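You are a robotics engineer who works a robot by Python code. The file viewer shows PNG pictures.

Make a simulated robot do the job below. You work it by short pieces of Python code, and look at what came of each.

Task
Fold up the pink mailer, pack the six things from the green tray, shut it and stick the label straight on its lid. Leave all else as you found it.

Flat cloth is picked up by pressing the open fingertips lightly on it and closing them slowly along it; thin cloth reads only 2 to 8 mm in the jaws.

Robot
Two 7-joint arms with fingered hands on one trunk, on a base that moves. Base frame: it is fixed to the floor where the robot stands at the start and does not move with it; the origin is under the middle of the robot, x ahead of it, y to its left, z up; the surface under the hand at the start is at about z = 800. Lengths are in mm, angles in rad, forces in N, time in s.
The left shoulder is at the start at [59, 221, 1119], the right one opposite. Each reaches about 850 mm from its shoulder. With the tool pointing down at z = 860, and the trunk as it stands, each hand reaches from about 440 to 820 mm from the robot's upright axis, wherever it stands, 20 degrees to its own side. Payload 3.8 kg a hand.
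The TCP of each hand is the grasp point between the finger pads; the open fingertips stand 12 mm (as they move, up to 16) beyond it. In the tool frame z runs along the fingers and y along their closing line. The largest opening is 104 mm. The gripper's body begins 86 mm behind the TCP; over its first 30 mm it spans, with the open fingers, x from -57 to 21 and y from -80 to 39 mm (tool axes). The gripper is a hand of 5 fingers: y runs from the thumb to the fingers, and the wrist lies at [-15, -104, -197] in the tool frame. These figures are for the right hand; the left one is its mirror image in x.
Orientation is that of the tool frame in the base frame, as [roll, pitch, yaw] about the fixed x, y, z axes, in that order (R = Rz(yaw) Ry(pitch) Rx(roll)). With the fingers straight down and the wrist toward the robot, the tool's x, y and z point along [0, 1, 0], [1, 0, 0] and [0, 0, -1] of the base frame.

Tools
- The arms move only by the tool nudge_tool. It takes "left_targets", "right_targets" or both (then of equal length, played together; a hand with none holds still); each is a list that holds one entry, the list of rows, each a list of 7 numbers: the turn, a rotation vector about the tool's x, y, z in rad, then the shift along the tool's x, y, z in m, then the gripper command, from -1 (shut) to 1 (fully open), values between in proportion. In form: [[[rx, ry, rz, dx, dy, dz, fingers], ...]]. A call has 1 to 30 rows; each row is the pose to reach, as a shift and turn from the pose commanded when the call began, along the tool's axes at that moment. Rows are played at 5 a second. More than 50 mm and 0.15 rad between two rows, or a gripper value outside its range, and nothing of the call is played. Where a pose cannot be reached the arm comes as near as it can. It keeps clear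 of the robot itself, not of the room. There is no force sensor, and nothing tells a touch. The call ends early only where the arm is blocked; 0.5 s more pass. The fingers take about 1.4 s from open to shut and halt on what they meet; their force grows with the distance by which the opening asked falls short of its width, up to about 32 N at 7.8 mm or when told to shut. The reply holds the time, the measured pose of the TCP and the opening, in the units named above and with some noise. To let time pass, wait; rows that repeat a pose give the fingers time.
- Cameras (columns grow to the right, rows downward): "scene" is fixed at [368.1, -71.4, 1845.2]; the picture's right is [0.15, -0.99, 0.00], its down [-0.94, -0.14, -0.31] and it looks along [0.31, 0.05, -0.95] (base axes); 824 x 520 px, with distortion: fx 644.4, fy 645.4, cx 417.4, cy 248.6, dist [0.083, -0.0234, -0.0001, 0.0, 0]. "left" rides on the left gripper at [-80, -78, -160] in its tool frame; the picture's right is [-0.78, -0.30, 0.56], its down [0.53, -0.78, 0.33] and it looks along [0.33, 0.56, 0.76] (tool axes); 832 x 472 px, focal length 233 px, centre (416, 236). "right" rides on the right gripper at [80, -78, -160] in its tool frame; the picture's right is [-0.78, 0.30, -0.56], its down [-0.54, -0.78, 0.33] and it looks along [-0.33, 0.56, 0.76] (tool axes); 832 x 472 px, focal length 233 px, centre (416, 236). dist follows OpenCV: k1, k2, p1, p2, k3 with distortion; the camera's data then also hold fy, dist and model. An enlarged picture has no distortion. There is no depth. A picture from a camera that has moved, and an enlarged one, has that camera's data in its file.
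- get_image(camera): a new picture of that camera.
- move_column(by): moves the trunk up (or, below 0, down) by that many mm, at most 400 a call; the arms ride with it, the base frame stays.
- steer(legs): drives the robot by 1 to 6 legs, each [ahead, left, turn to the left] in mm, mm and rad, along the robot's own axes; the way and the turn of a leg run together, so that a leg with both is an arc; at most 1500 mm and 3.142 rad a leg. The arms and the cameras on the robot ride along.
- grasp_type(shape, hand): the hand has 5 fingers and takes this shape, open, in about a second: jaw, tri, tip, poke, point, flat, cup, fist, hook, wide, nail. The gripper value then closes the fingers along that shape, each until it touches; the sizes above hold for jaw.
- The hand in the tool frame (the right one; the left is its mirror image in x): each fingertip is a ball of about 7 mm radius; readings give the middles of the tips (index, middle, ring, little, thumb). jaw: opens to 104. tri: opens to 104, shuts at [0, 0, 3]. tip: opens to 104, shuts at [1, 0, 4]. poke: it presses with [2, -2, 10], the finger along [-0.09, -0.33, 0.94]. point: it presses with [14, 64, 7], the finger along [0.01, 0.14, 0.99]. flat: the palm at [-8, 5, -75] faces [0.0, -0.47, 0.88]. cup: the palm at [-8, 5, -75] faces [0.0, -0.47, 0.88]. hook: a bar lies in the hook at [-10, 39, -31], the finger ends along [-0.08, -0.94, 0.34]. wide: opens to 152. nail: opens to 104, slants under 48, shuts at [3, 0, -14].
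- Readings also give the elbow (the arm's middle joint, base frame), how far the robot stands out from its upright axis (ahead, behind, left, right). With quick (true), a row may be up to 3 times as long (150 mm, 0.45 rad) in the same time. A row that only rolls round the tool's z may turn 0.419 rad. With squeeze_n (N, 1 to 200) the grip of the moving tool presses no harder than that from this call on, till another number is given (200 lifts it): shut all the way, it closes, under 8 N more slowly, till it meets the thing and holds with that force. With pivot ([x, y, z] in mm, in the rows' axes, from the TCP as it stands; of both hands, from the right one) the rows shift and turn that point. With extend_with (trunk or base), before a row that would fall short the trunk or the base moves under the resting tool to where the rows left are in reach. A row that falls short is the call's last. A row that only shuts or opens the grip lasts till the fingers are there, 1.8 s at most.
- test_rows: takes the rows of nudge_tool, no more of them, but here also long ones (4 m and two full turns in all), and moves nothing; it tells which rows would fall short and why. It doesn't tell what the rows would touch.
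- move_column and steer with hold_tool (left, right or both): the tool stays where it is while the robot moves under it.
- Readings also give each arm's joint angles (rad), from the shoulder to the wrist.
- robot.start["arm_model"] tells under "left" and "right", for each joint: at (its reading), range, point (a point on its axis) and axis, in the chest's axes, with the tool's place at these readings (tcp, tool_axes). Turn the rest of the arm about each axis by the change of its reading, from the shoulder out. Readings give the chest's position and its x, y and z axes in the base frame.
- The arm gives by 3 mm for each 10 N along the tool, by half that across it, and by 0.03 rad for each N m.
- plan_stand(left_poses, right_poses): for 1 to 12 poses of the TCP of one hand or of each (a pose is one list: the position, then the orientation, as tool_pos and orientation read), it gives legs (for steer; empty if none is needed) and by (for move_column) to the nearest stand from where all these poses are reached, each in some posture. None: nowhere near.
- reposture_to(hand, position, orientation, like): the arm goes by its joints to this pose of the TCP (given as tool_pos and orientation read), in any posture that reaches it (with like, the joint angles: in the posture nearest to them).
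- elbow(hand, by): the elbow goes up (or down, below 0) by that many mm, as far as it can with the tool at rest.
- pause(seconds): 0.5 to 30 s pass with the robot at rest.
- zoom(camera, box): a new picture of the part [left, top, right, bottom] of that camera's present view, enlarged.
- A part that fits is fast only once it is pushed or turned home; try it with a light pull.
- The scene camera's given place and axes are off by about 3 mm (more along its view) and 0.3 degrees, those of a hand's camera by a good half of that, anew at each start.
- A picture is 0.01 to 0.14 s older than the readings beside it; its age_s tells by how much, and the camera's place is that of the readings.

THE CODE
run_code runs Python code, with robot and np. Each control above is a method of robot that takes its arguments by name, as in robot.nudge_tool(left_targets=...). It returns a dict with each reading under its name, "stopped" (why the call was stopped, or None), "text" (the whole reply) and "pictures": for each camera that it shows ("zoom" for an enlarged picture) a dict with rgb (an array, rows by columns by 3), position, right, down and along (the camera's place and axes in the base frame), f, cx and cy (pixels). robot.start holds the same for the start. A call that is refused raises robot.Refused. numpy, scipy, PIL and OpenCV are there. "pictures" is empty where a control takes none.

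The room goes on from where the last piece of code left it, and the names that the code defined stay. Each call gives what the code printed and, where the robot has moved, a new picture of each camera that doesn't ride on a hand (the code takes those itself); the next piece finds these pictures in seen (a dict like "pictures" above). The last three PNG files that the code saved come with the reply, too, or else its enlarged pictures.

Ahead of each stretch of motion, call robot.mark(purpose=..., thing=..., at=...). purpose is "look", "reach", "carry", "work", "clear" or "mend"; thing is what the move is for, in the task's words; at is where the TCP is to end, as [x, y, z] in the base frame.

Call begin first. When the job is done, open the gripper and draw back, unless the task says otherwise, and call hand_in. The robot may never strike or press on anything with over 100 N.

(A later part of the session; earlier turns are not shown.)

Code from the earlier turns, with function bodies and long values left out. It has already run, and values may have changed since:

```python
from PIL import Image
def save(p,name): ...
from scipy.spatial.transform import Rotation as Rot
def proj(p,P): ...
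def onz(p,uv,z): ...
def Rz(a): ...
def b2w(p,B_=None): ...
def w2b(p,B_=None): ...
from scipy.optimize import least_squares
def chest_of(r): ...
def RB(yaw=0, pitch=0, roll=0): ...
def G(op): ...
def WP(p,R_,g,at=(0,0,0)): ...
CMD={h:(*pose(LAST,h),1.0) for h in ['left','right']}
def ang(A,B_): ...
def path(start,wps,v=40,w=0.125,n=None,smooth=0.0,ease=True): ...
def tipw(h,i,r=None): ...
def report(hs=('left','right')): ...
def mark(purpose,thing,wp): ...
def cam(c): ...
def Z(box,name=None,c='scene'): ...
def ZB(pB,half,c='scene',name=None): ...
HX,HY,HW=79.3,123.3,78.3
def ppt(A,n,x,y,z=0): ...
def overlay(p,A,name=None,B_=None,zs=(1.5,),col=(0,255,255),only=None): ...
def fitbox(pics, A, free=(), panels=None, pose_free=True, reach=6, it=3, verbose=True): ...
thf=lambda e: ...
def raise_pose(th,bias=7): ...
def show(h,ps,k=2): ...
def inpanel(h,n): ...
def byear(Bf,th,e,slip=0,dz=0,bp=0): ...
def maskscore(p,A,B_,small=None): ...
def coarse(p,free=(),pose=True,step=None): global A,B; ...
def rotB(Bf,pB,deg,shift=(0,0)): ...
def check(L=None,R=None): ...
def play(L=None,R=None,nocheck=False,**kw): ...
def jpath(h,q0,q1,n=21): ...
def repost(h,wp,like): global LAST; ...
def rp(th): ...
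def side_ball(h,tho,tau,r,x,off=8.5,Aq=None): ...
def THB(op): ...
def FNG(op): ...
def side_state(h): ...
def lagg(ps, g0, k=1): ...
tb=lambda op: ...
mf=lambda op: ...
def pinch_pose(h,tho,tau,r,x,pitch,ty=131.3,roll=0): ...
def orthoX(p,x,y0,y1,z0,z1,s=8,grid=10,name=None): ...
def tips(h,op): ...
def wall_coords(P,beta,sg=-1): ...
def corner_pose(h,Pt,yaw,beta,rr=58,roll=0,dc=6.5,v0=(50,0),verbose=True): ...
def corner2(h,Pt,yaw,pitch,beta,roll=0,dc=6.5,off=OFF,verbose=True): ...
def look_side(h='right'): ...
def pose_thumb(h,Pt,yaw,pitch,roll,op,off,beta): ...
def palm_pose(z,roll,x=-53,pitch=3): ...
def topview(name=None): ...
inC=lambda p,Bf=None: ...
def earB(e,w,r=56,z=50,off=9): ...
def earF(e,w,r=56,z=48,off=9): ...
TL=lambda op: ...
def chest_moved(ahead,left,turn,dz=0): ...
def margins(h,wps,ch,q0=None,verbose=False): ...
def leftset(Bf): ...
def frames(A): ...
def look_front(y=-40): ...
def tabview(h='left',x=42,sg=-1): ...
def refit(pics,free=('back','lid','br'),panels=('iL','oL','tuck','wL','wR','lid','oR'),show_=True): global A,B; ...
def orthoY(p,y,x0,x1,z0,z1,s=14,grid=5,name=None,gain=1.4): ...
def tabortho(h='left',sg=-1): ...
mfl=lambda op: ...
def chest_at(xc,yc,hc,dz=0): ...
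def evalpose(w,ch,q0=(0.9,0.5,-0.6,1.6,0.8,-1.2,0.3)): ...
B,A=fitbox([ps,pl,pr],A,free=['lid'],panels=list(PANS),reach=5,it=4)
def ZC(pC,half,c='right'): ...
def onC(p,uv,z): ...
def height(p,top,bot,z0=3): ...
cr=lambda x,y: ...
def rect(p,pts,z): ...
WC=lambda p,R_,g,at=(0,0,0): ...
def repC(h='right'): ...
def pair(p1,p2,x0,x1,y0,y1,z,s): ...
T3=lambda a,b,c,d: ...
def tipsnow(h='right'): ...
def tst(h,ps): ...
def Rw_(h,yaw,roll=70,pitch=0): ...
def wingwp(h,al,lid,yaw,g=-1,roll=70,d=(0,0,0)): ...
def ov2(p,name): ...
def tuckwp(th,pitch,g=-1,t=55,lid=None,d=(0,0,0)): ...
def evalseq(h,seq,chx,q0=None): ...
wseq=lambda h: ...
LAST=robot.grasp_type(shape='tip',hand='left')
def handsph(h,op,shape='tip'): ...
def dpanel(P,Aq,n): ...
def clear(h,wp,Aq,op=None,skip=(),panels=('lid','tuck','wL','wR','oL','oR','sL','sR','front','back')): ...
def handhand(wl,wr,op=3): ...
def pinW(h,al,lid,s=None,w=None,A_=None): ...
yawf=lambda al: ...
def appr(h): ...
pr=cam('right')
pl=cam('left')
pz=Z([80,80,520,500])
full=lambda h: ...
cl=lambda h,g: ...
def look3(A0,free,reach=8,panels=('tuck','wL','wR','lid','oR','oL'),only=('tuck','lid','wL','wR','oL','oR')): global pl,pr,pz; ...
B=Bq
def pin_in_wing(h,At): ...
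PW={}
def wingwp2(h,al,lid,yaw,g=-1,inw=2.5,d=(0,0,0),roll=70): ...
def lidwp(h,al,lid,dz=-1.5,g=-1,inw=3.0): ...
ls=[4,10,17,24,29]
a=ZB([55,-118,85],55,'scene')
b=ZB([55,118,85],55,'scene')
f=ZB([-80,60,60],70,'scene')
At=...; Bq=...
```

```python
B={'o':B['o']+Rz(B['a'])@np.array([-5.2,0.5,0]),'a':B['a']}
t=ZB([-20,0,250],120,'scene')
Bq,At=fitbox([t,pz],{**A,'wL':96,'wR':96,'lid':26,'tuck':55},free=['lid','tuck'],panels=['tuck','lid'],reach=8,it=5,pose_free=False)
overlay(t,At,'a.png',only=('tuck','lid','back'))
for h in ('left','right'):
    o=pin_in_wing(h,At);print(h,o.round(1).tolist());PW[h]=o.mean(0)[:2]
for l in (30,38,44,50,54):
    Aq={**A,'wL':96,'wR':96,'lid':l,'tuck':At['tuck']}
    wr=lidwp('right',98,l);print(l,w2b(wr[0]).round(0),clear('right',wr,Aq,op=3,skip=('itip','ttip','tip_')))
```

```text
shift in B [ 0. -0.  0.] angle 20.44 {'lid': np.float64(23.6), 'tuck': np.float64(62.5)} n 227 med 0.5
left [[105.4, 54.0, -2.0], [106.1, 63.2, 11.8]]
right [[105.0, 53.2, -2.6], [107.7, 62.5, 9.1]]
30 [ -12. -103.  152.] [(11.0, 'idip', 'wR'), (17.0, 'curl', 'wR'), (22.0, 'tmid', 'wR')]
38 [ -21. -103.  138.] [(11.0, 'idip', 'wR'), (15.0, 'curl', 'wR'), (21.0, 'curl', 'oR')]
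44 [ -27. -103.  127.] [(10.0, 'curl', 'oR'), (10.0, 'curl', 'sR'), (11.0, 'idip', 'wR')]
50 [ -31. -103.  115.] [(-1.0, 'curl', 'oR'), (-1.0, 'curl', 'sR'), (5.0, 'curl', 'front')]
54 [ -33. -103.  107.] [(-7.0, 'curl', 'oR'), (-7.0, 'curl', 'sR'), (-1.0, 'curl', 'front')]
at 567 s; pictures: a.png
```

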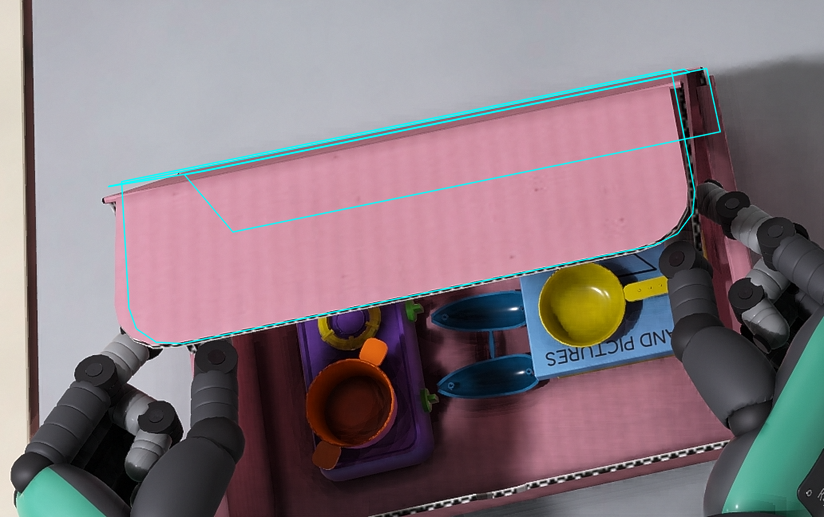

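```python
At={**A,'wL':97,'wR':97,'lid':26,'tuck':51}
for h in ('left','right'):
    o=pin_in_wing(h,At);print(h,o.round(1).tolist());PW[h]=o.mean(0)[:2]
def lidwp(h,al,lid,dz=-2.5,g=-1,inw=3.0,roll=70,yaw=None): return wingwp2(h,al,lid,yaw or yawf(98),g,inw=inw,d=(0,0,dz),roll=roll)
print((w2b(lidwp('right',98,26)[0])-w2b(CMD['right'][0])).round(1),(w2b(lidwp('left',98,26)[0])-w2b(CMD['left'][0])).round(1))
for roll in (70,62,55):
  for l,al in ((44,98),(48,98),(48,89),(52,89)):
    Aq={**A,'wL':al,'wR':al,'lid':l,'tuck':54}
    wr=lidwp('right',al,l,roll=roll,dz=0,inw=0);wl=lidwp('left',al,l,roll=roll,dz=0,inw=0)
    print(roll,l,al,w2b(wr[0]).round(0),clear('right',wr,Aq,op=3,skip=('itip','ttip','tip_','idip',('curl','wR'),('tmid','wR'))),handhand(wl,wr)[0])
```

```text
left [[107.6, 49.5, -2.4], [108.6, 58.9, 11.3]]
right [[107.2, 48.7, -3.0], [110.2, 58.0, 8.5]]
[-0.2  0.5  1.6] [-0.1  0.4  0.6]
70 44 98 [ -24. -107.  133.] [(17.0, 'curl', 'oR'), (17.0, 'curl', 'sR'), (23.0, 'curl', 'front')] 70
70 48 98 [ -28. -107.  125.] [(10.0, 'curl', 'oR'), (10.0, 'curl', 'sR'), (16.0, 'curl', 'front')] 70
70 48 89 [ -28. -115.  125.] [(14.0, 'curl', 'oR'), (14.0, 'curl', 'sR'), (18.0, 'curl', 'front')] 87
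70 52 89 [ -31. -115.  117.] [(8.0, 'curl', 'oR'), (8.0, 'curl', 'sR'), (12.0, 'curl', 'front')] 87
62 44 98 [ -24. -107.  134.] [(14.0, 'thenar', 'tuck'), (25.0, 'curl', 'oR'), (25.0, 'curl', 'sR')] 63
62 48 98 [ -28. -107.  126.] [(8.0, 'thenar', 'tuck'), (17.0, 'curl', 'oR'), (17.0, 'curl', 'sR')] 63
62 48 89 [ -28. -115.  125.] [(10.0, 'thenar', 'tuck'), (20.0, 'curl', 'oR'), (20.0, 'curl', 'sR')] 80
62 52 89 [ -31. -115.  118.] [(4.0, 'thenar', 'tuck'), (14.0, 'curl', 'oR'), (14.0, 'curl', 'sR')] 80
55 44 98 [ -24. -106.  134.] [(5.0, 'thenar', 'tuck'), (21.0, 'palm', 'tuck'), (21.0, 'tmcp', 'tuck')] 54
55 48 98 [ -28. -106.  126.] [(-1.0, 'thenar', 'tuck'), (16.0, 'tmcp', 'tuck'), (18.0, 'palm', 'tuck')] 54
55 48 89 [ -28. -115.  126.] [(0.0, 'thenar', 'tuck'), (17.0, 'tmcp', 'tuck'), (25.0, 'palm', 'tuck')] 71
55 52 89 [ -31. -115.  118.] [(-5.0, 'thenar', 'tuck'), (13.0, 'tmcp', 'tuck'), (20.0, 'curl', 'oR')] 71
at 567 s; pictures: none, as the robot has not moved
```

```python
seq=[(98,29,-2.5,3,70),(98,35,-3,3,69),(98,42,-3,3,68),(97,47,-3,2.5,68),(92,48.5,-2.5,1,68),(87.5,49,-2,0,68)]
play(L=[lidwp('left',a,l,dz=dz,inw=i,roll=r) for a,l,dz,i,r in seq],R=[lidwp('right',a,l,dz=dz,inw=i,roll=r) for a,l,dz,i,r in seq])
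a=ZB([30,-118,100],70,'scene');b=ZB([30,118,100],70,'scene');t=ZB([-10,0,130],140,'scene')
Image.fromarray(np.hstack([b['rgb'],a['rgb']])).save('b.png')
overlay(t,{**A,'wL':87,'wR':87,'lid':48,'tuck':52},'a.png',only=('tuck','lid','back','oL','oR','front'),zs=(-1.3,))
pr=cam('right');pl=cam('left');Image.fromarray(np.hstack([pl['rgb'],pr['rgb']])).save('c.png')
```

```text
NOTE ["left joints allow a turn about the tool's z of: [2.618, -1.222]", "right joints allow a turn about the tool's z of: [1.745, -3.665]"]
left tcpB [-28.7 115.8 120.5] err [ 0.4 -0.6  0.3] rot [-0.3 -0.2  0.2] open 0.8 
   index [-1.4, 3.4, 4.8] [-22.8 117.  120. ] thumb [-1.4, -8.2, 2.3] [-29.5 107.2 121. ] 
   q [0.185, 0.297, -0.382, 2.231, -0.616, -1.216, 2.157] elbowB [-488.7  262.4   38.9]
right tcpB [ -30.1 -115.5  122.9] err [-1.1  0.9  1.7] rot [-0.2 -0.4 -0.2] open 0.1 
   index [1.4, 6.2, 5.2] [ -22.8 -119.1  122.3] thumb [0.4, -8.4, 2.7] [ -30.9 -106.7  122.2] 
   q [0.89, 0.524, -1.161, 2.04, -0.382, -1.56, 2.667] elbowB [-381.1 -387.2  128.5]
at 569 s; pictures: scene, b.png, a.png, c.png
```

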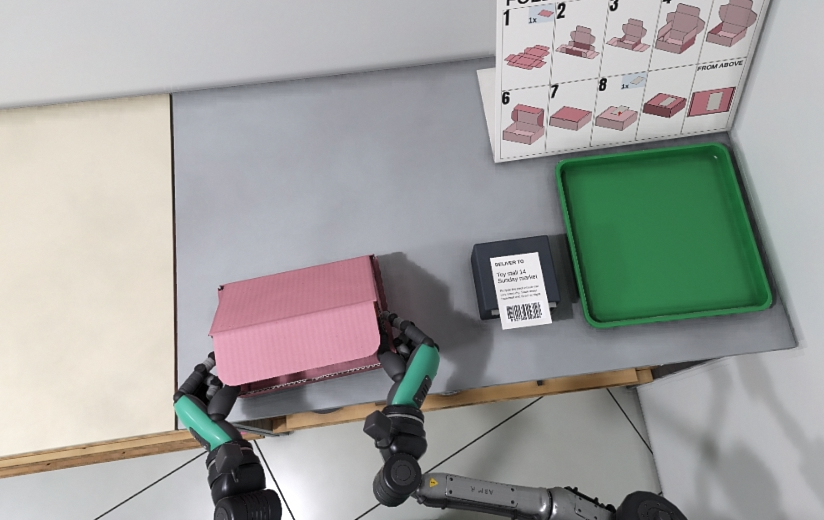

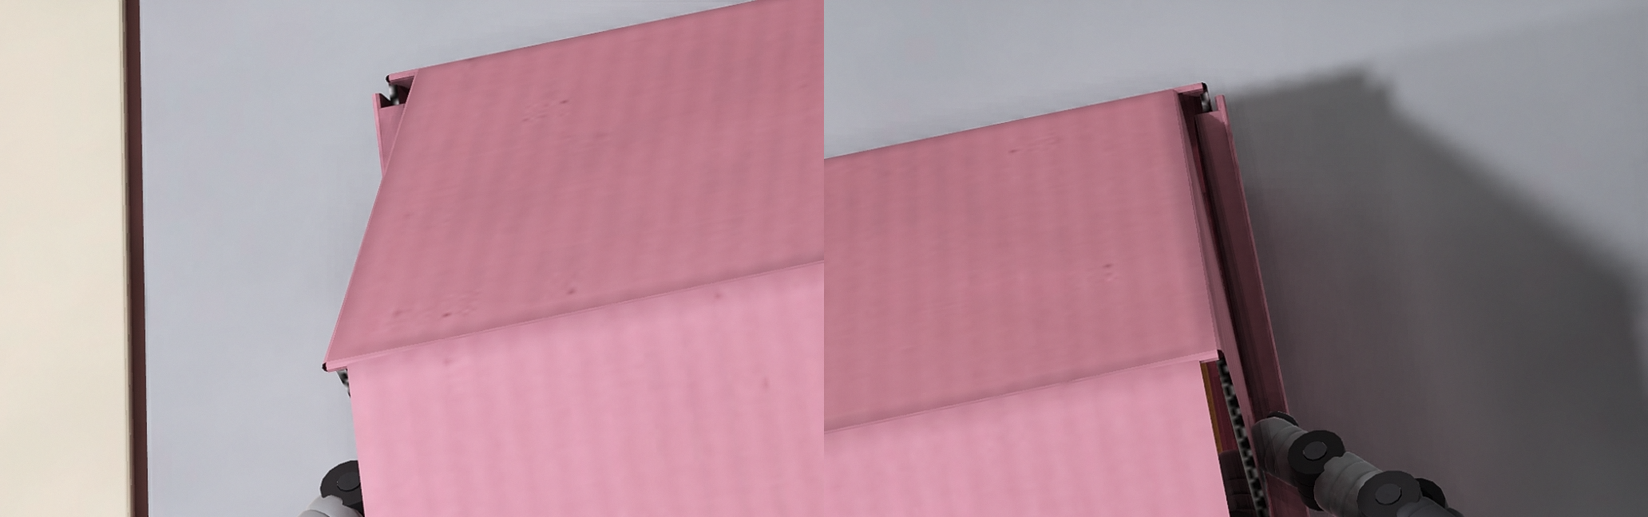

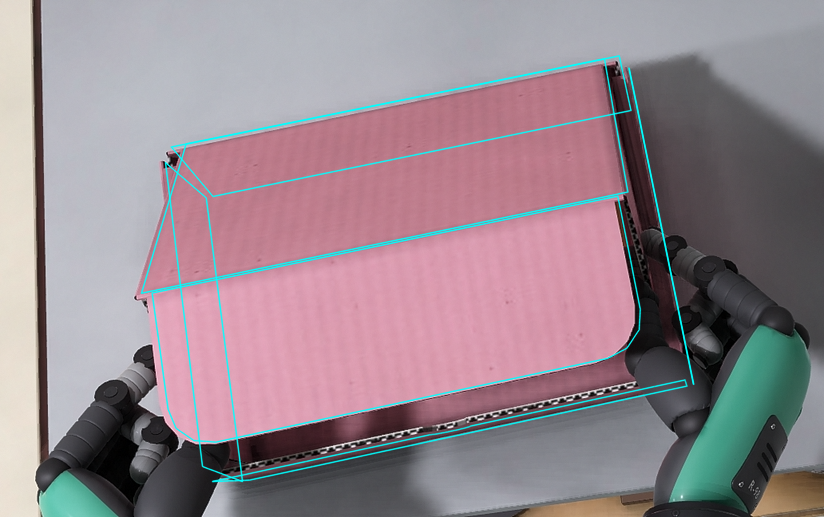

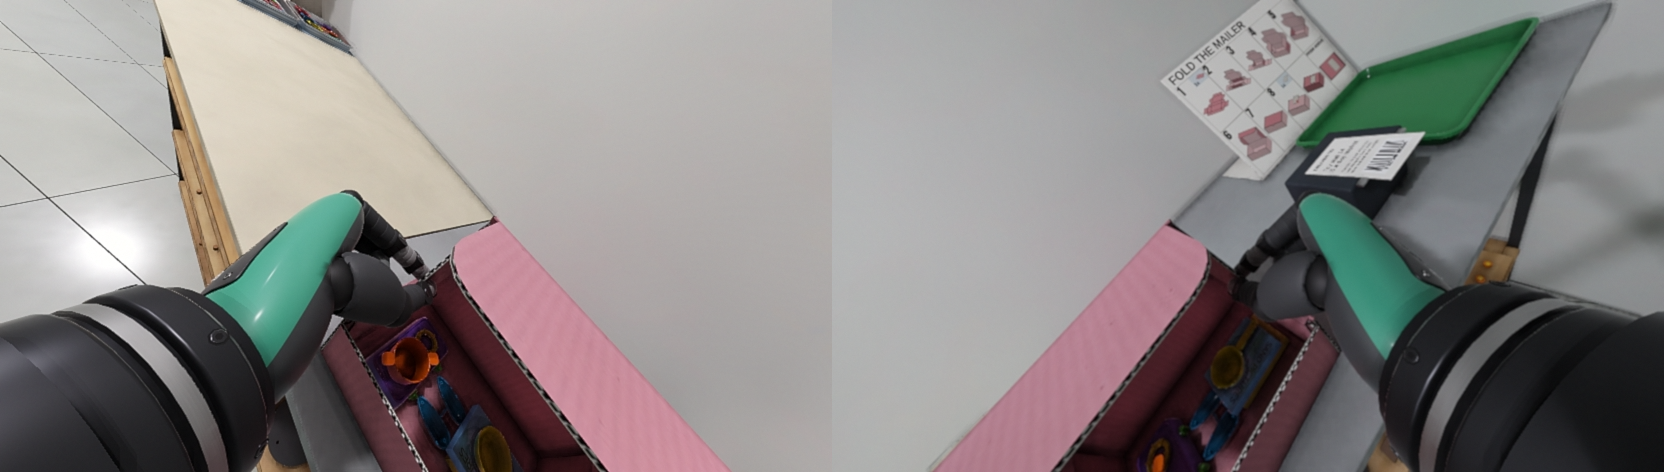

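```python
A.update(back=85.5,lid=47,tuck=52,wL=87,wR=87,front=85)
t=ZB([-10,0,130],140,'scene')
B0_=dict(B);B={'o':B['o']+Rz(B['a'])@np.array([0,1.0,0]),'a':B['a']}
overlay(t,A,'a.png',only=('tuck','lid','back','oL','oR','front'),zs=(-1.3,))
OP=70;IT=np.array([0.5,OP/2+7,4.0])
def tuckpush(th,lid,pitch,t=38,y=5,gap=0,yaw=25,d=(0,0,0)):
    p=ppt({**A,'tuck':th,'lid':lid},'tuck',312.8+t,y,-(1.25+7+gap))
    return WP(p+np.array(d,float),RB(yaw,pitch),G(OP),at=IT)
c=CMD['right'];RzB=Rz(B['a'])
w=[(c[0]+RzB@np.array([-40,-5,4.]),c[1],G(26)),(c[0]+RzB@np.array([-88,-28,18.]),c[1],G(30)),
   WP([-150,-115,185],RB(0,32,20),G(55)),tuckpush(52,47,34,gap=26,d=(-22,-22,0)),tuckpush(52,47,34,gap=9)]
ps=path((c[0],c[1],G(26)),w,v=34,w=0.12,smooth=0.4);print(len(ps))
for p_ in ps: print(w2b(p_[0]).round(0),clear('right',p_,A)[:2],handhand(CMD['left'],p_))
print(tst('right',ps))
for th,l,pi in [(52,47,34),(70,52,40),(88,58,45),(101,63,48),(101,69,50),(101,75,50)]:
    Aq={**A,'tuck':th,'lid':l};wp=tuckpush(th,l,pi)
    print(th,l,w2b(wp[0]).round(0),'tip',ppt(Aq,'tuck',384.7,0).round(0),clear('right',wp,Aq,skip=('itip',)))
```

```text
20
[ -39. -119.  122.] [(9.0, 'ttip', 'wR'), (12.0, 'itip', 'wR')] (90, 'wrist', 'wrist')
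[ -68. -124.  126.] [(17.0, 'itip', 'wR'), (18.0, 'ttip', 'wR')] (99, 'wrist', 'wrist')
[ -97. -136.  133.] [(45.0, 'itip', 'wR'), (46.0, 'ttip', 'front')] (118, 'wrist', 'wrist')
[-117. -144.  140.] [(56.0, 'ttip', 'tuck'), (61.0, 'ttip', 'front')] (136, 'wrist', 'wrist')
[-121. -142.  145.] [(57.0, 'ttip', 'tuck'), (65.0, 'tip_', 'tuck')] (147, 'wrist', 'wrist')
[-124. -139.  149.] [(59.0, 'ttip', 'tuck'), (61.0, 'itip', 'tuck')] (156, 'wrist', 'cam')
[-127. -136.  153.] [(55.0, 'itip', 'tuck'), (61.0, 'ttip', 'tuck')] (154, 'wrist', 'cam')
[-130. -134.  157.] [(50.0, 'itip', 'tuck'), (57.0, 'idip', 'tuck')] (153, 'wrist', 'cam')
[-133. -131.  161.] [(45.0, 'itip', 'tuck'), (51.0, 'idip', 'tuck')] (152, 'wrist', 'cam')
[-136. -128.  165.] [(40.0, 'itip', 'tuck'), (46.0, 'idip', 'tuck')] (152, 'wrist', 'cam')
[-139. -125.  169.] [(36.0, 'itip', 'tuck'), (42.0, 'idip', 'tuck')] (153, 'wrist', 'cam')
[-142. -123.  173.] [(32.0, 'itip', 'tuck'), (39.0, 'idip', 'tuck')] (153, 'wrist', 'cam')
[-145. -120.  177.] [(29.0, 'itip', 'tuck'), (38.0, 'idip', 'tuck')] (155, 'wrist', 'cam')
[-147. -117.  182.] [(27.0, 'itip', 'tuck'), (37.0, 'idip', 'tuck')] (156, 'wrist', 'cam')
[-147. -109.  186.] [(23.0, 'itip', 'tuck'), (33.0, 'idip', 'tuck')] (153, 'wrist', 'cam')
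[-138.  -86.  192.] [(17.0, 'itip', 'tuck'), (31.0, 'idip', 'tuck')] (135, 'wrist', 'cam')
[-127.  -61.  198.] [(21.0, 'itip', 'tuck'), (36.0, 'idip', 'tuck')] (117, 'wrist', 'cam')
[-115.  -36.  202.] [(24.0, 'itip', 'tuck'), (39.0, 'idip', 'tuck')] (99, 'wrist', 'cam')
[-99. -17. 193.] [(14.0, 'itip', 'tuck'), (28.0, 'curl', 'tuck')] (76, 'wrist', 'cam')
[-92. -11. 188.] [(9.0, 'itip', 'tuck'), (23.0, 'curl', 'tuck')] (67, 'wrist', 'cam')
right hand would fall short: row 9, 10, 11, 12, 13, 14, 15, 16 (row 9: joint 4 at its end (1 is at the shoulder); short by 4.0 mm and 0.052 rad; another posture of the arm reaches the last pose; with extend_with the robot looks for a place from which the rows are in reach)
52 47 [-91. -11. 179.] tip [-91.   0. 188.] [(14.0, 'curl', 'tuck'), (14.0, 'curl', 'tuck'), (15.0, 'idip', 'tuck')]
70 52 [-98. -10. 150.] tip [-93.   0. 151.] [(15.0, 'idip', 'tuck'), (19.0, 'curl', 'tuck'), (22.0, 'curl', 'tuck')]
88 58 [-99.  -9. 120.] tip [-84.   0. 116.] [(13.0, 'idip', 'tuck'), (25.0, 'curl', 'tuck'), (28.0, 'idip', 'lid')]
101 63 [-96.  -9.  99.] tip [-72.   0.  93.] [(11.0, 'idip', 'tuck'), (24.0, 'idip', 'lid'), (26.0, 'ttip', 'front')]
101 69 [-99.  -8.  82.] tip [-73.   0.  77.] [(10.0, 'idip', 'tuck'), (23.0, 'idip', 'lid'), (25.0, 'curl', 'front')]
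101 75 [-102.   -8.   65.] tip [-72.   0.  60.] [(9.0, 'idip', 'tuck'), (14.0, 'curl', 'front'), (20.0, 'curl', 'front')]
at 569 s; pictures: scene, a.png
```

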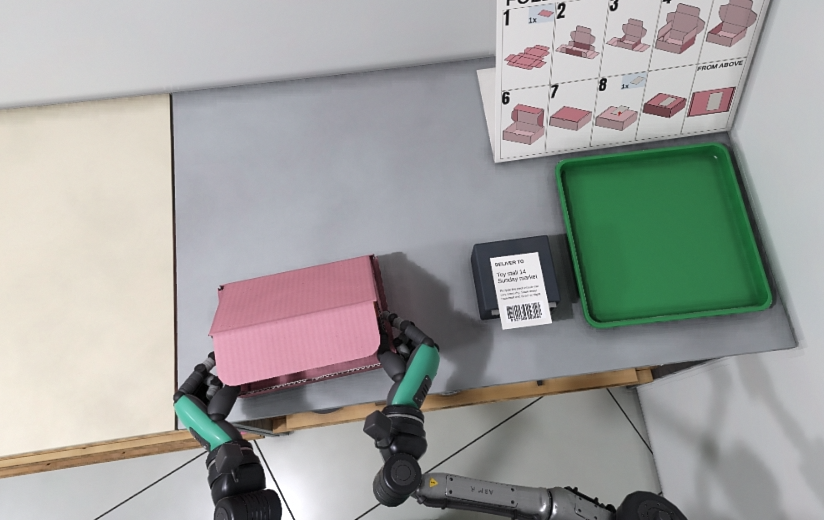

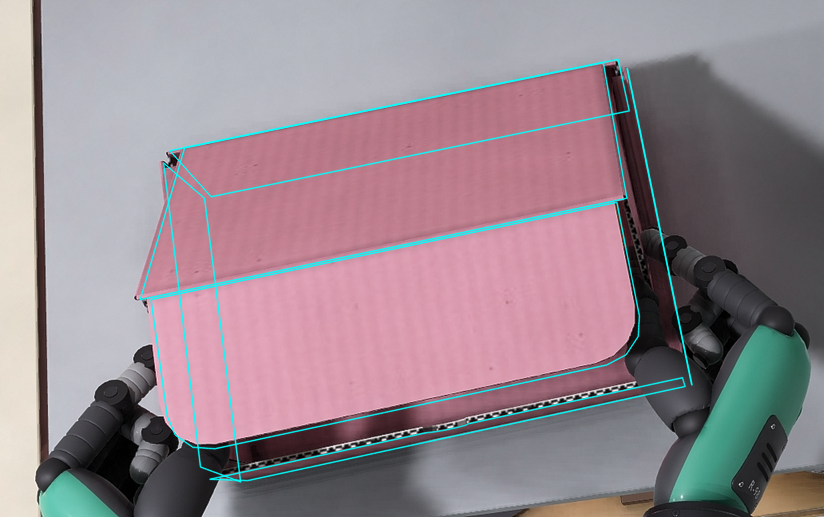

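```python
w=[(c[0]+RzB@np.array([-42,-5,4.]),c[1],G(26)),WP([-82,-160,135],Rw_('right',-58,62),G(30)),
   WP([-85,-165,195],RB(-8,22,30),G(50)),WP([-92,-70,215],RB(18,32,6),G(OP)),tuckpush(52,47,34,gap=22,d=(-3,-12,0)),tuckpush(52,47,34,gap=7)]
ps=path((c[0],c[1],G(26)),w,v=34,w=0.12,smooth=0.35);print(len(ps))
for p_ in ps: print(w2b(p_[0]).round(0),clear('right',p_,A)[:2],handhand(CMD['left'],p_))
print(tst('right',ps+[tuckpush(th,l,pi) for th,l,pi in [(52,47,34),(70,52,38),(88,58,42),(101,63,45),(101,69,45),(101,75,45)]]))
```

```text
19
[ -39. -119.  122.] [(9.0, 'ttip', 'wR'), (12.0, 'itip', 'wR')] (90, 'wrist', 'wrist')
[ -66. -124.  125.] [(17.0, 'itip', 'wR'), (17.0, 'ttip', 'wR')] (99, 'wrist', 'wrist')
[ -77. -144.  131.] [(29.0, 'ttip', 'wR'), (40.0, 'itip', 'wR')] (139, 'wrist', 'wrist')
[ -82. -160.  138.] [(41.0, 'ttip', 'wR'), (50.0, 'ttip', 'front')] (171, 'wrist', 'wrist')
[ -82. -161.  145.] [(46.0, 'ttip', 'wR'), (52.0, 'tip_', 'tuck')] (185, 'wrist', 'wrist')
[ -83. -161.  152.] [(49.0, 'ttip', 'tuck'), (51.0, 'ttip', 'wR')] (198, 'wrist', 'wrist')
[ -83. -162.  159.] [(48.0, 'ttip', 'tuck'), (52.0, 'tip_', 'tuck')] (201, 'wrist', 'cam')
[ -84. -163.  166.] [(47.0, 'ttip', 'tuck'), (53.0, 'tip_', 'tuck')] (204, 'wrist', 'cam')
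[ -84. -163.  173.] [(47.0, 'ttip', 'tuck'), (55.0, 'tip_', 'tuck')] (208, 'wrist', 'cam')
[ -84. -164.  180.] [(49.0, 'ttip', 'tuck'), (56.0, 'itip', 'tuck')] (211, 'wrist', 'cam')
[ -85. -164.  187.] [(51.0, 'ttip', 'tuck'), (54.0, 'itip', 'tuck')] (216, 'wrist', 'cam')
[ -85. -162.  194.] [(50.0, 'itip', 'tuck'), (52.0, 'ttip', 'tuck')] (217, 'cam', 'cam')
[ -87. -143.  200.] [(32.0, 'itip', 'tuck'), (41.0, 'itip', 'lid')] (198, 'wrist', 'cam')
[ -88. -120.  204.] [(20.0, 'itip', 'tuck'), (30.0, 'ttip', 'tuck')] (175, 'wrist', 'cam')
[-90. -97. 209.] [(25.0, 'ttip', 'tuck'), (26.0, 'itip', 'tuck')] (154, 'wrist', 'cam')
[-92. -73. 213.] [(25.0, 'ttip', 'tuck'), (32.0, 'itip', 'tuck')] (134, 'wrist', 'cam')
[-94. -43. 207.] [(27.0, 'itip', 'tuck'), (27.0, 'ttip', 'tuck')] (104, 'wrist', 'cam')
[-94. -18. 193.] [(14.0, 'itip', 'tuck'), (28.0, 'curl', 'tuck')] (76, 'wrist', 'cam')
[-92. -11. 186.] [(7.0, 'itip', 'tuck'), (21.0, 'curl', 'tuck')] (66, 'wrist', 'cam')
every row is in reach
at 569 s; pictures: scene
```

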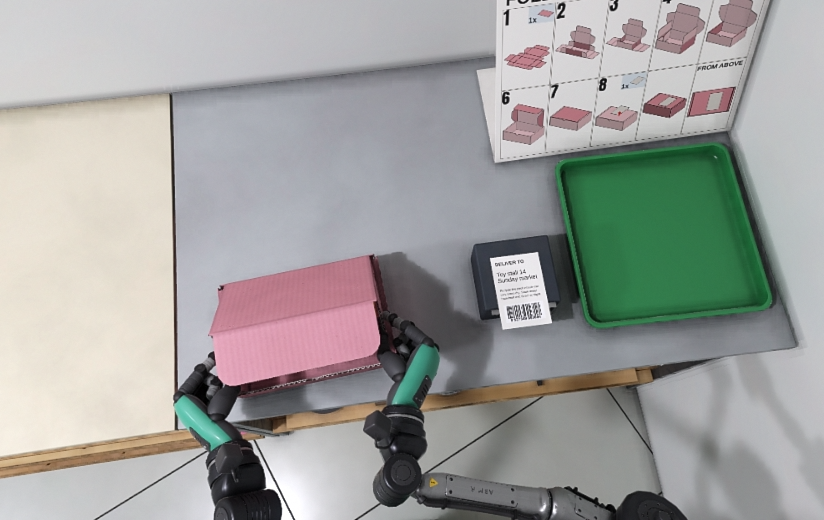

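```python
mark('reach','tuck flap',ps[-1])
play(R=[(c[0],c[1],G(26))],quiet=True)
play(R=ps)
report(['left'])
t=ZB([-10,0,130],140,'scene');overlay(t,A,'a.png',only=('tuck','lid','back','oL','oR','front'),zs=(-1.3,))
pr=cam('right');pl=cam('left')
overlay(pr,A,'c.png',only=('tuck','lid','front'),zs=(-1.3,));overlay(pl,A,'b.png',only=('tuck','lid','front'),zs=(-1.3,))
```

```text
NOTE ["right joints allow a turn about the tool's z of: [1.745, -3.665]"]
NOTE ["right joints allow a turn about the tool's z of: [1.745, -0.873]"]
right tcpB [-90.3 -10.5 186.7] err [1.7 0.6 0.7] rot [-0.2 -0.2  0.1] open 69.5 
   index [-0.2, 42.0, 3.5] [-56.9   5.  207.3] thumb [0.3, -42.8, 3.3] [-120.8  -24.6  160. ] 
   q [1.367, 0.66, -1.318, 2.236, 0.255, -1.121, 1.164] elbowB [-333.3 -423.2  233.1]
left tcpB [-27.8 114.3 120.2] err [ 1.4 -1.1  0. ] rot [-0.3  0.   0.1] open 0.1 
   index [-1.6, 3.2, 4.9] [-21.8 115.2 119.8] thumb [-1.4, -8.2, 2.3] [-28.5 105.7 120.7] 
   q [0.194, 0.309, -0.391, 2.229, -0.609, -1.229, 2.166] elbowB [-484.6  263.    37.3]
at 574 s; pictures: scene, a.png, c.png, b.png
```

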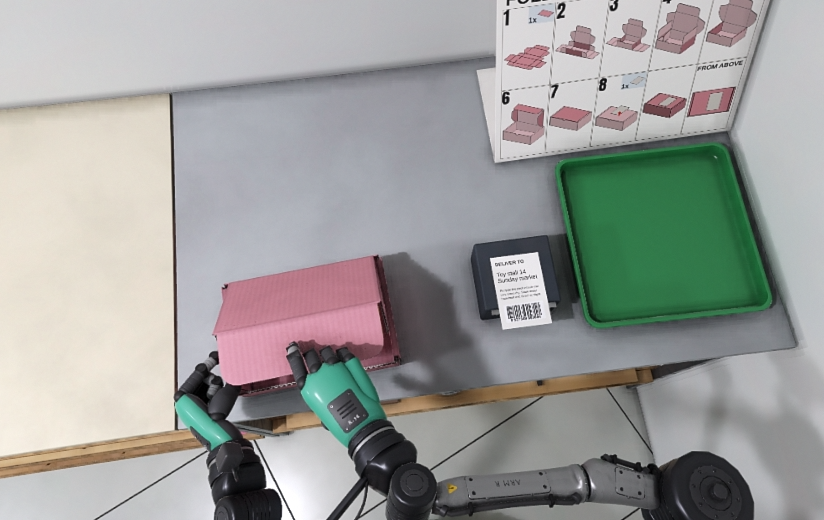

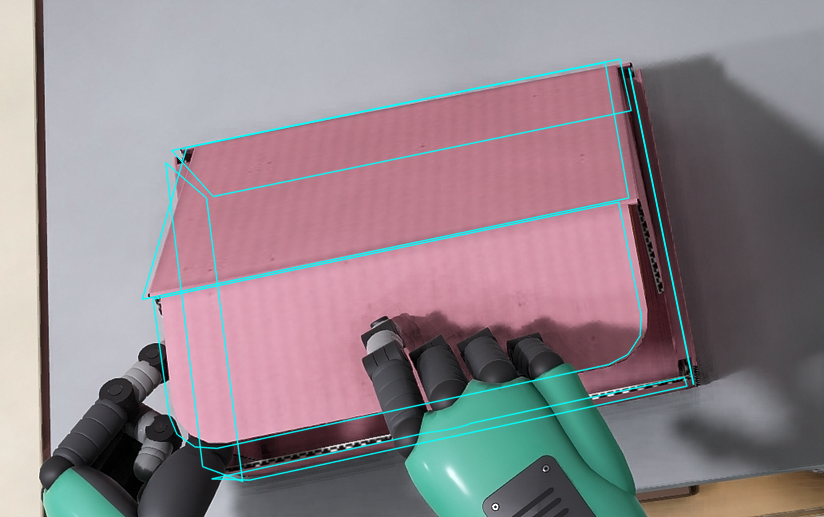

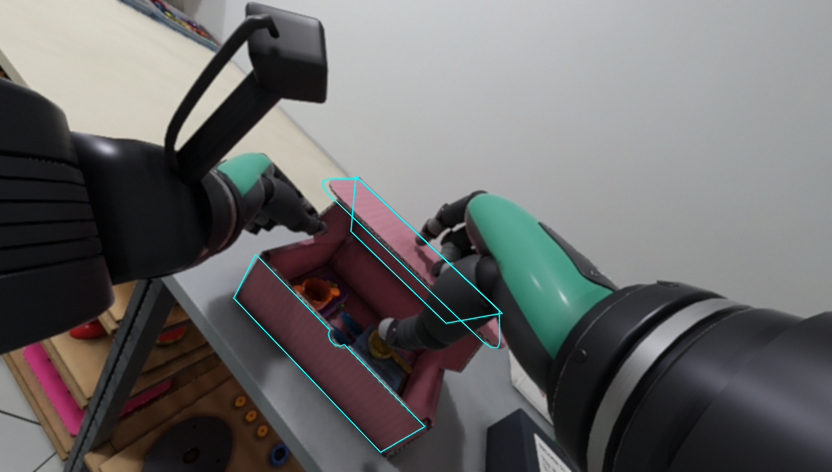

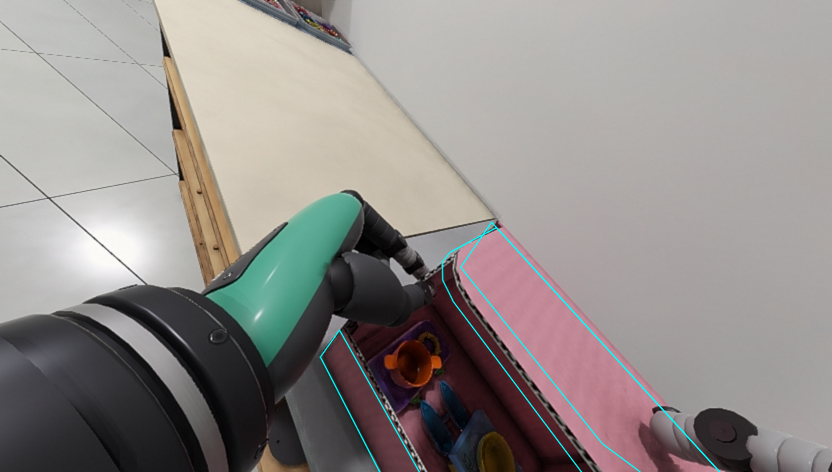

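```python
pz=Z([80,80,520,500])
Bq,At=fitbox([t,pr],{**A,'tuck':49},free=['lid','tuck','wR'],panels=['tuck','lid','front','oR','wR','back'],reach=8,it=5)
a=ZB([0,-122,100],50,'scene');b=ZB([-5,-120,90],70,'right')
Image.fromarray(np.vstack([a['rgb'][:,:824],b['rgb'][:,:824]])).save('b.png')
ia=overlay(a,At,None,B_=Bq,only=('wR','sR','lid'),zs=(0,));ib=overlay(b,At,None,B_=Bq,only=('wR','sR','lid'),zs=(0,))
Image.fromarray(np.vstack([ia[:,:824],ib[:,:824]])).save('c.png')
overlay(t,At,'a.png',B_=Bq,only=('tuck','lid','back','oL','oR','front'),zs=(-1.3,));
```

```text
shift in B [ 1.7 -3.9  0. ] angle 19.67 {'lid': np.float64(45.3), 'tuck': np.float64(48.6), 'wR': np.float64(85.4)} n 189 med 0.08
at 574 s; pictures: b.png, c.png, a.png
```

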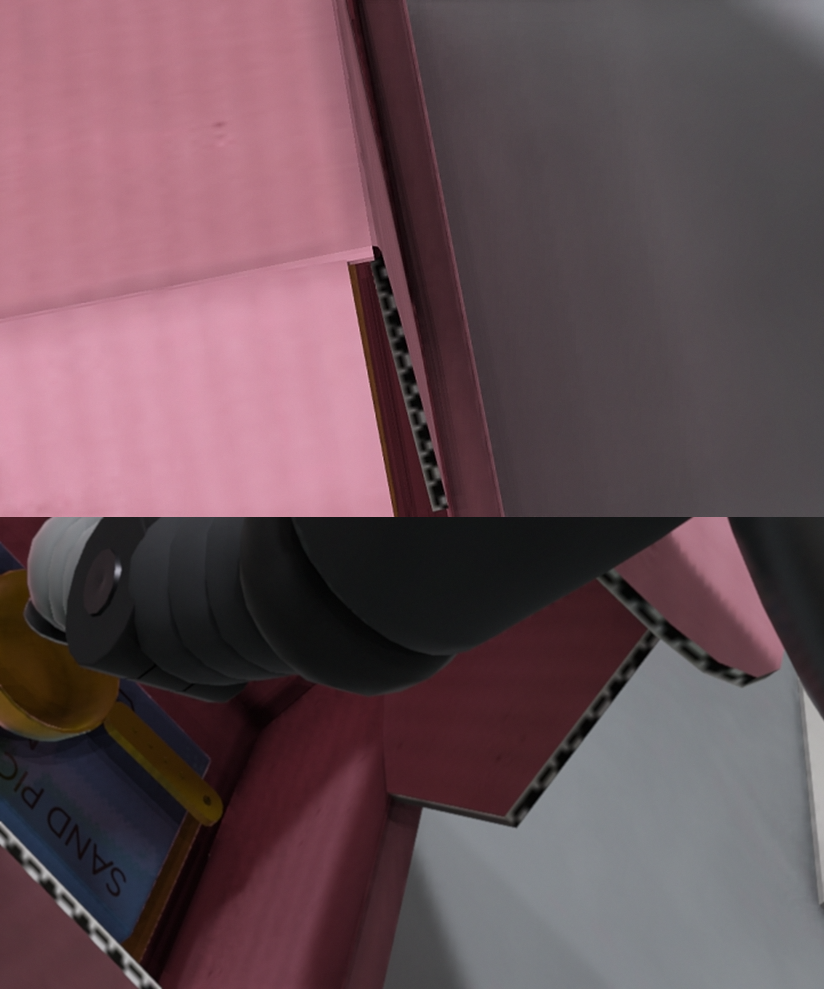

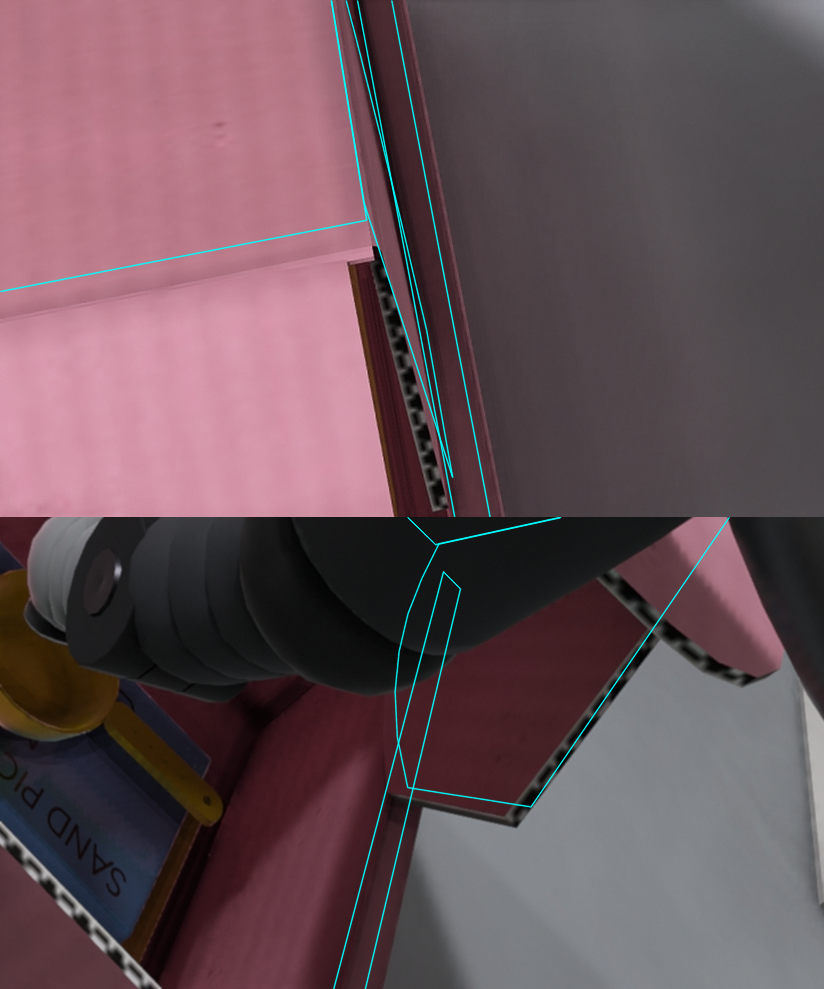

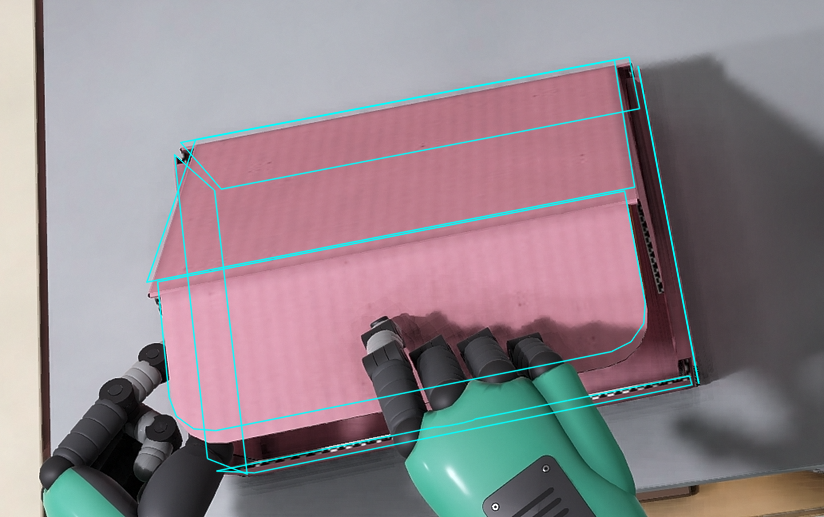

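```python
def fitman(obs,A0,free,prior=0.02):
    # obs: (picture, uv, panel, x, y, z) or with a 7th entry (dx,dy): the pixel only has to lie on that edge
    def geo(v):
        Bq={'o':B['o']+Rz(B['a'])@np.r_[v[0],v[1],0],'a':B['a']+v[2]/200};Aq=dict(A0)
        for i,k in enumerate(free): Aq[k]=A0[k]+v[3+i]
        return Bq,Aq
    def rs(v):
        Bq,Aq=geo(v);out=[]
        for o in obs:
            p,uv,n,x,y,z=o[:6];W=b2w(ppt(Aq,n,x,y,z),Bq);sc=p['f']/((W-p['position'])@p['along']);e=(proj(p,W)-uv)/sc
            if len(o)>6:
                d=proj(p,b2w(ppt(Aq,n,x+o[6][0],y+o[6][1],z),Bq))-proj(p,W);d/=np.linalg.norm(d);out+=[e[0]*d[1]-e[1]*d[0]]
            else: out+=list(e)
        return np.r_[out,v*prior]
    s_=least_squares(rs,np.zeros(3+len(free)));Bq,Aq=geo(s_.x)
    print('shift',s_.x[:2].round(1),'angle',round(np.degrees(Bq['a']),2),{k:round(Aq[k],1) for k in free},'res',s_.fun[:-len(s_.x)].round(1));return Bq,Aq
obs=[(t,(178,151),'back',157.5,120.8,0),(t,(632,64),'back',157.5,-120.8,0),(t,(149,295),'lid',312.8,113.5,0),(t,(637,201),'lid',312.8,-113.5,0),
     (t,(640,70),'oR',80.5,-201.8,-1),(t,(698,380),'oR',-80.5,-201.8,-1),(t,(300,428),'tuck',384.7,50,0,(0,5)),(t,(600,367),'tuck',384.7,-80,0,(0,5)),
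     (t,(300,455),'front',-157.8,70,0,(0,5)),(t,(620,393),'front',-157.8,-80,0,(0,5)),(b,(514,305),'wR',281.5,-181.2,0),(pr,(352,218),'tuck',384.7,50,0,(0,5))]
Bq,At=fitman(obs,{**A,'tuck':49},['lid','tuck','wR','back','front'],prior=0.1)
overlay(t,At,'a.png',B_=Bq,only=('tuck','lid','back','oL','oR','front'),zs=(0,));overlay(pr,At,'c.png',B_=Bq,only=('tuck','lid','front','wR','wL'),zs=(0,));overlay(pl,At,'b.png',B_=Bq,only=('tuck','lid','front'),zs=(0,));
```

```text
shift [-4.6 -3.9] angle 19.64 {'lid': np.float64(48.4), 'tuck': np.float64(54.3), 'wR': np.float64(86.7), 'back': np.float64(83.2), 'front': np.float64(87.8)} res [ 1.9 -0.4 -0.8  0.4 -0.5  0.2  0.8 -0.5 -0.3  3.8 -1.1 -3.5 -0.1  0.4  0.5 -0.5 -0.1  0.2 -0.1]
at 574 s; pictures: a.png, c.png, b.png
```

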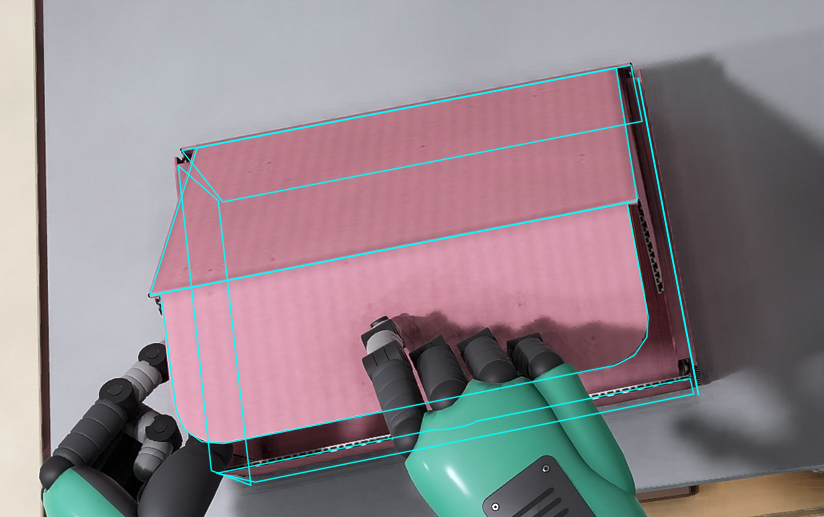

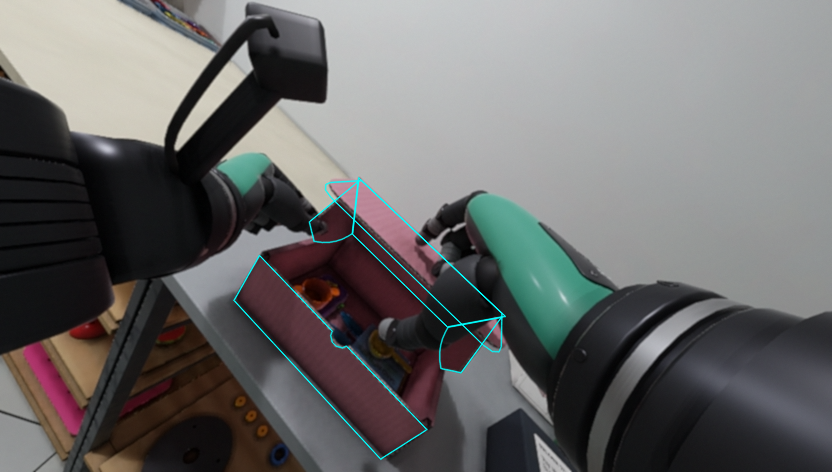

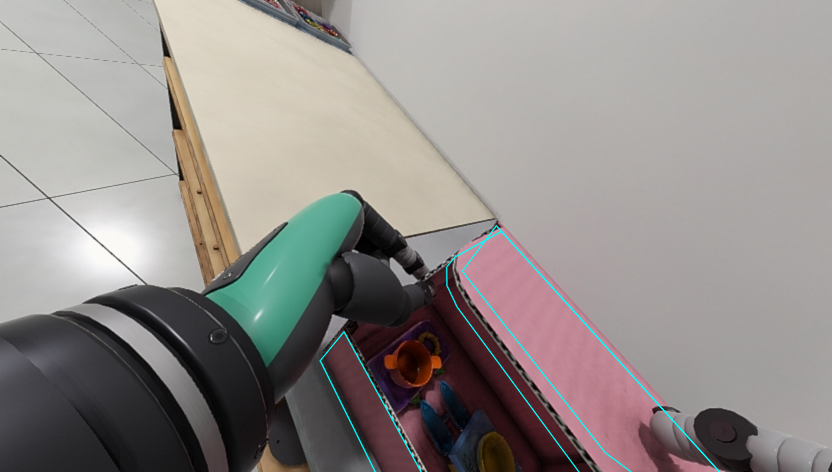

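```python
zl=Z([440,250,640,364],'b.png','left');zr=Z([300,170,500,284],'c.png','right')
def edgepts(p,guess,n=5,half=40):
    # centre of the bright/dark corrugated strip near a guessed segment
    g=p['rgb'].astype(float);sat=(g.max(2)-g.min(2))/(g.max(2)+1);m=(sat<0.15)&(g.max(2)>10)
    out=[];a,b_=np.array(guess,float);d=(b_-a)/np.linalg.norm(b_-a);nn=np.array([d[1],-d[0]])
    for u in np.linspace(0.1,0.9,n):
        c_=a+(b_-a)*u;S=np.array([[c_+nn*k+d*j for k in range(-half,half+1)] for j in range(-25,26,2)])
        v=m[np.clip(S[...,1].astype(int),0,m.shape[0]-1),np.clip(S[...,0].astype(int),0,m.shape[1]-1)].mean(0)
        if v.max()>0.3: out.append(c_+nn*((v*np.arange(-half,half+1)).sum()/v.sum()))
    return out
print(proj(zl,b2w(ppt({**At,'tuck':50},'tuck',384.7,80),Bq)),proj(zl,b2w(ppt({**At,'tuck':50},'tuck',384.7,50),Bq)),proj(zr,b2w(ppt({**At,'tuck':50},'tuck',384.7,80),Bq)),proj(zr,b2w(ppt({**At,'tuck':50},'tuck',384.7,10),Bq)))
```

```text
[163.4 291.2] [393.9 596.2] [170.4 121.7] [411.5 354.3]
at 574 s; pictures: b.png, c.png
```

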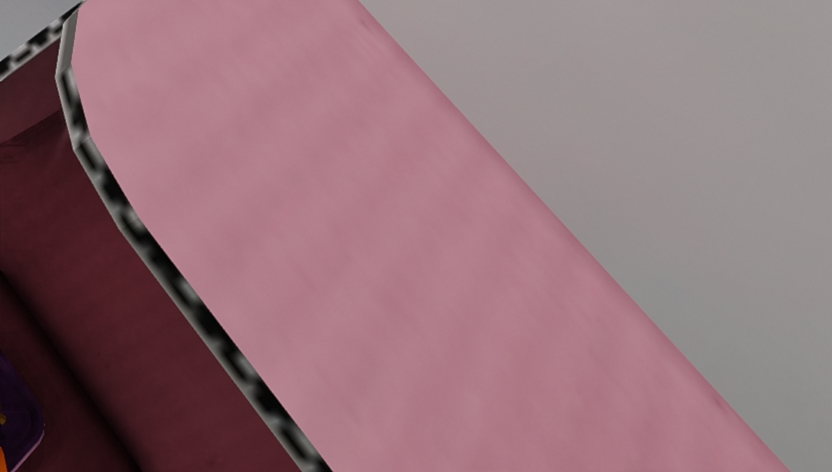

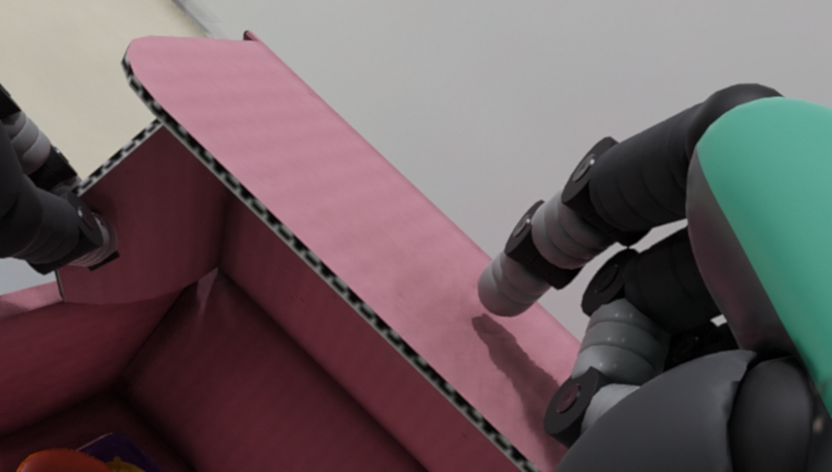

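```python
obs=[(t,(178,151),'back',157.5,120.8,0),(t,(632,64),'back',157.5,-120.8,0),(t,(149,295),'lid',312.8,113.5,0),(t,(637,201),'lid',312.8,-113.5,0),
     (t,(640,70),'oR',80.5,-201.8,-1),(t,(300,428),'tuck',384.7,50,0,(0,5)),(t,(600,367),'tuck',384.7,-80,0,(0,5)),
     (t,(300,455),'front',-157.8,70,0,(0,5)),(t,(620,393),'front',-157.8,-80,0,(0,5)),(b,(514,305),'wR',281.5,-181.2,0),
     (zl,(250,385),'tuck',384.7,70,0,(0,5)),(zl,(570,235),'lid',312.8,70,-1.4,(0,5)),(zr,(340,287),'tuck',384.7,30,0,(0,5)),(zr,(248,35),'lid',312.8,113.5,0),(zr,(62,300),'wL',225.5,181.2,0)]
Bq,At=fitman(obs,{**A,'tuck':49},['lid','tuck','wR','wL','back','front'],prior=0.1)
B=Bq;A=At;print('hinge',ppt(A,'lid',157.5,0).round(1),'front top',ppt(A,'front',-157.8,50).round(1),'phi',180-A['back']-A['lid'])
R_,t_=frames(A)['tuck'];print('index in tuck',((w2b(tipw('right',0))-t_)@R_-[312.8,0,0]).round(1))
def lidpush(lid,s=55,y=62,gap=0,R_=None,g=-1,d=(0,0,0)):
    p=ppt({**A,'lid':lid},'lid',157.5+s,y,-(1.25+7.3+gap))
    return WP(p+np.array(d,float),RB(-75,0) if R_ is None else R_,g,at=np.array([-0.5,0,3.3]))
cL=CMD['left'];RzB=Rz(B['a'])
for Rl in (RB(-90,0),RB(-75,0),RB(-90,0,0)@Rot.from_euler('x',0,degrees=True).as_matrix(),RB(-90,15,0)):
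    wp=lidpush(A['lid'],R_=Rl);print(w2b(wp[0]).round(0),clear('left',wp,A,op=1,skip=('itip','ttip')),handhand(wp,CMD['right']))
```

```text
shift [-0.7 -4.4] angle 19.63 {'lid': np.float64(45.2), 'tuck': np.float64(50.2), 'wR': np.float64(87.2), 'wL': np.float64(88.9), 'back': np.float64(86.3), 'front': np.float64(85.0)} res [ 2.2 -0.4 -0.4  0.5 -0.3  0.   1.1 -0.6 -0.6  0.1 -0.7 -0.1  0.5 -0.5  0.1 -0.1  0.8  1.4 -0.6 -1.4 -1.8  0.6 -0.6]
hinge [84.4  0.  79.5] front top [-86.2  50.   79.7] phi 48.50661397546734
index in tuck [ 37.5   8.6 -12.6]
[ 55.  62. 130.] [(7.0, 'idip', 'lid'), (11.0, 'tip_', 'lid'), (20.0, 'ipip', 'lid')] (112, 'imcp', 'idip')
[ 55.  62. 130.] [(7.0, 'tip_', 'lid'), (12.0, 'idip', 'lid'), (17.0, 'tmid', 'lid')] (104, 'cam', 'ipip')
[ 55.  62. 130.] [(7.0, 'idip', 'lid'), (11.0, 'tip_', 'lid'), (20.0, 'ipip', 'lid')] (112, 'imcp', 'idip')
[ 55.  63. 130.] [(7.0, 'tip_', 'lid'), (11.0, 'idip', 'lid'), (17.0, 'tmid', 'lid')] (120, 'imcp', 'idip')
at 574 s; pictures: none, as the robot has not moved
```

```python
ch=chest_of(LAST);res=[]
for yaw in (-60,-45,-30,-15,0,15):
  for roll in (-20,-35,-50,-65):
    for pitch in (-30,-15,0):
        Rl=RB(yaw,pitch,roll);cl=[]
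        for l in (45,60,75):
            wp=lidpush(l,y=85,R_=Rl);cl.append(clear('left',wp,{**A,'lid':l},op=1,skip=('itip','ttip'))[0][0])
        if min(cl)<5: continue
        wp=lidpush(45,y=85,R_=Rl);m,q=evalseq('left',[wp,lidpush(75,y=85,R_=Rl)],ch)
        res.append((round(np.degrees(ang(wp[1],cL[1]))),yaw,pitch,roll,min(cl),m))
for r in sorted(res)[:14]: print(r)
```

```text
(84, 15, -30, -20, 7.0, '0.53/j6/0')
(87, 0, -30, -35, 6.0, '0.60/j6/0')
(93, -15, -30, -50, 5.0, '0.53/j6/0')
(95, 0, -30, -20, 8.0, '0.50/j6/0')
(100, -15, -30, -35, 8.0, '0.49/j6/0')
(107, -30, -15, -35, 5.0, '0.56/j6/0')
(107, -15, -30, -20, 9.0, '0.45/j6/0')
(113, -30, -30, -35, 7.0, '0.29/j4/0')
(113, -30, -15, -20, 6.0, '0.59/j6/0')
(117, -45, -15, -50, 7.0, '0.28/j6/23')
(120, -30, -30, -20, 8.0, '0.38/j6/0')
(121, -45, -30, -50, 5.0, '0.05/j4/40')
(121, -45, -15, -35, 9.0, '0.38/j6/0')
(126, -45, -30, -35, 7.0, '0.05/j4/27')
at 574 s; pictures: none, as the robot has not moved
```

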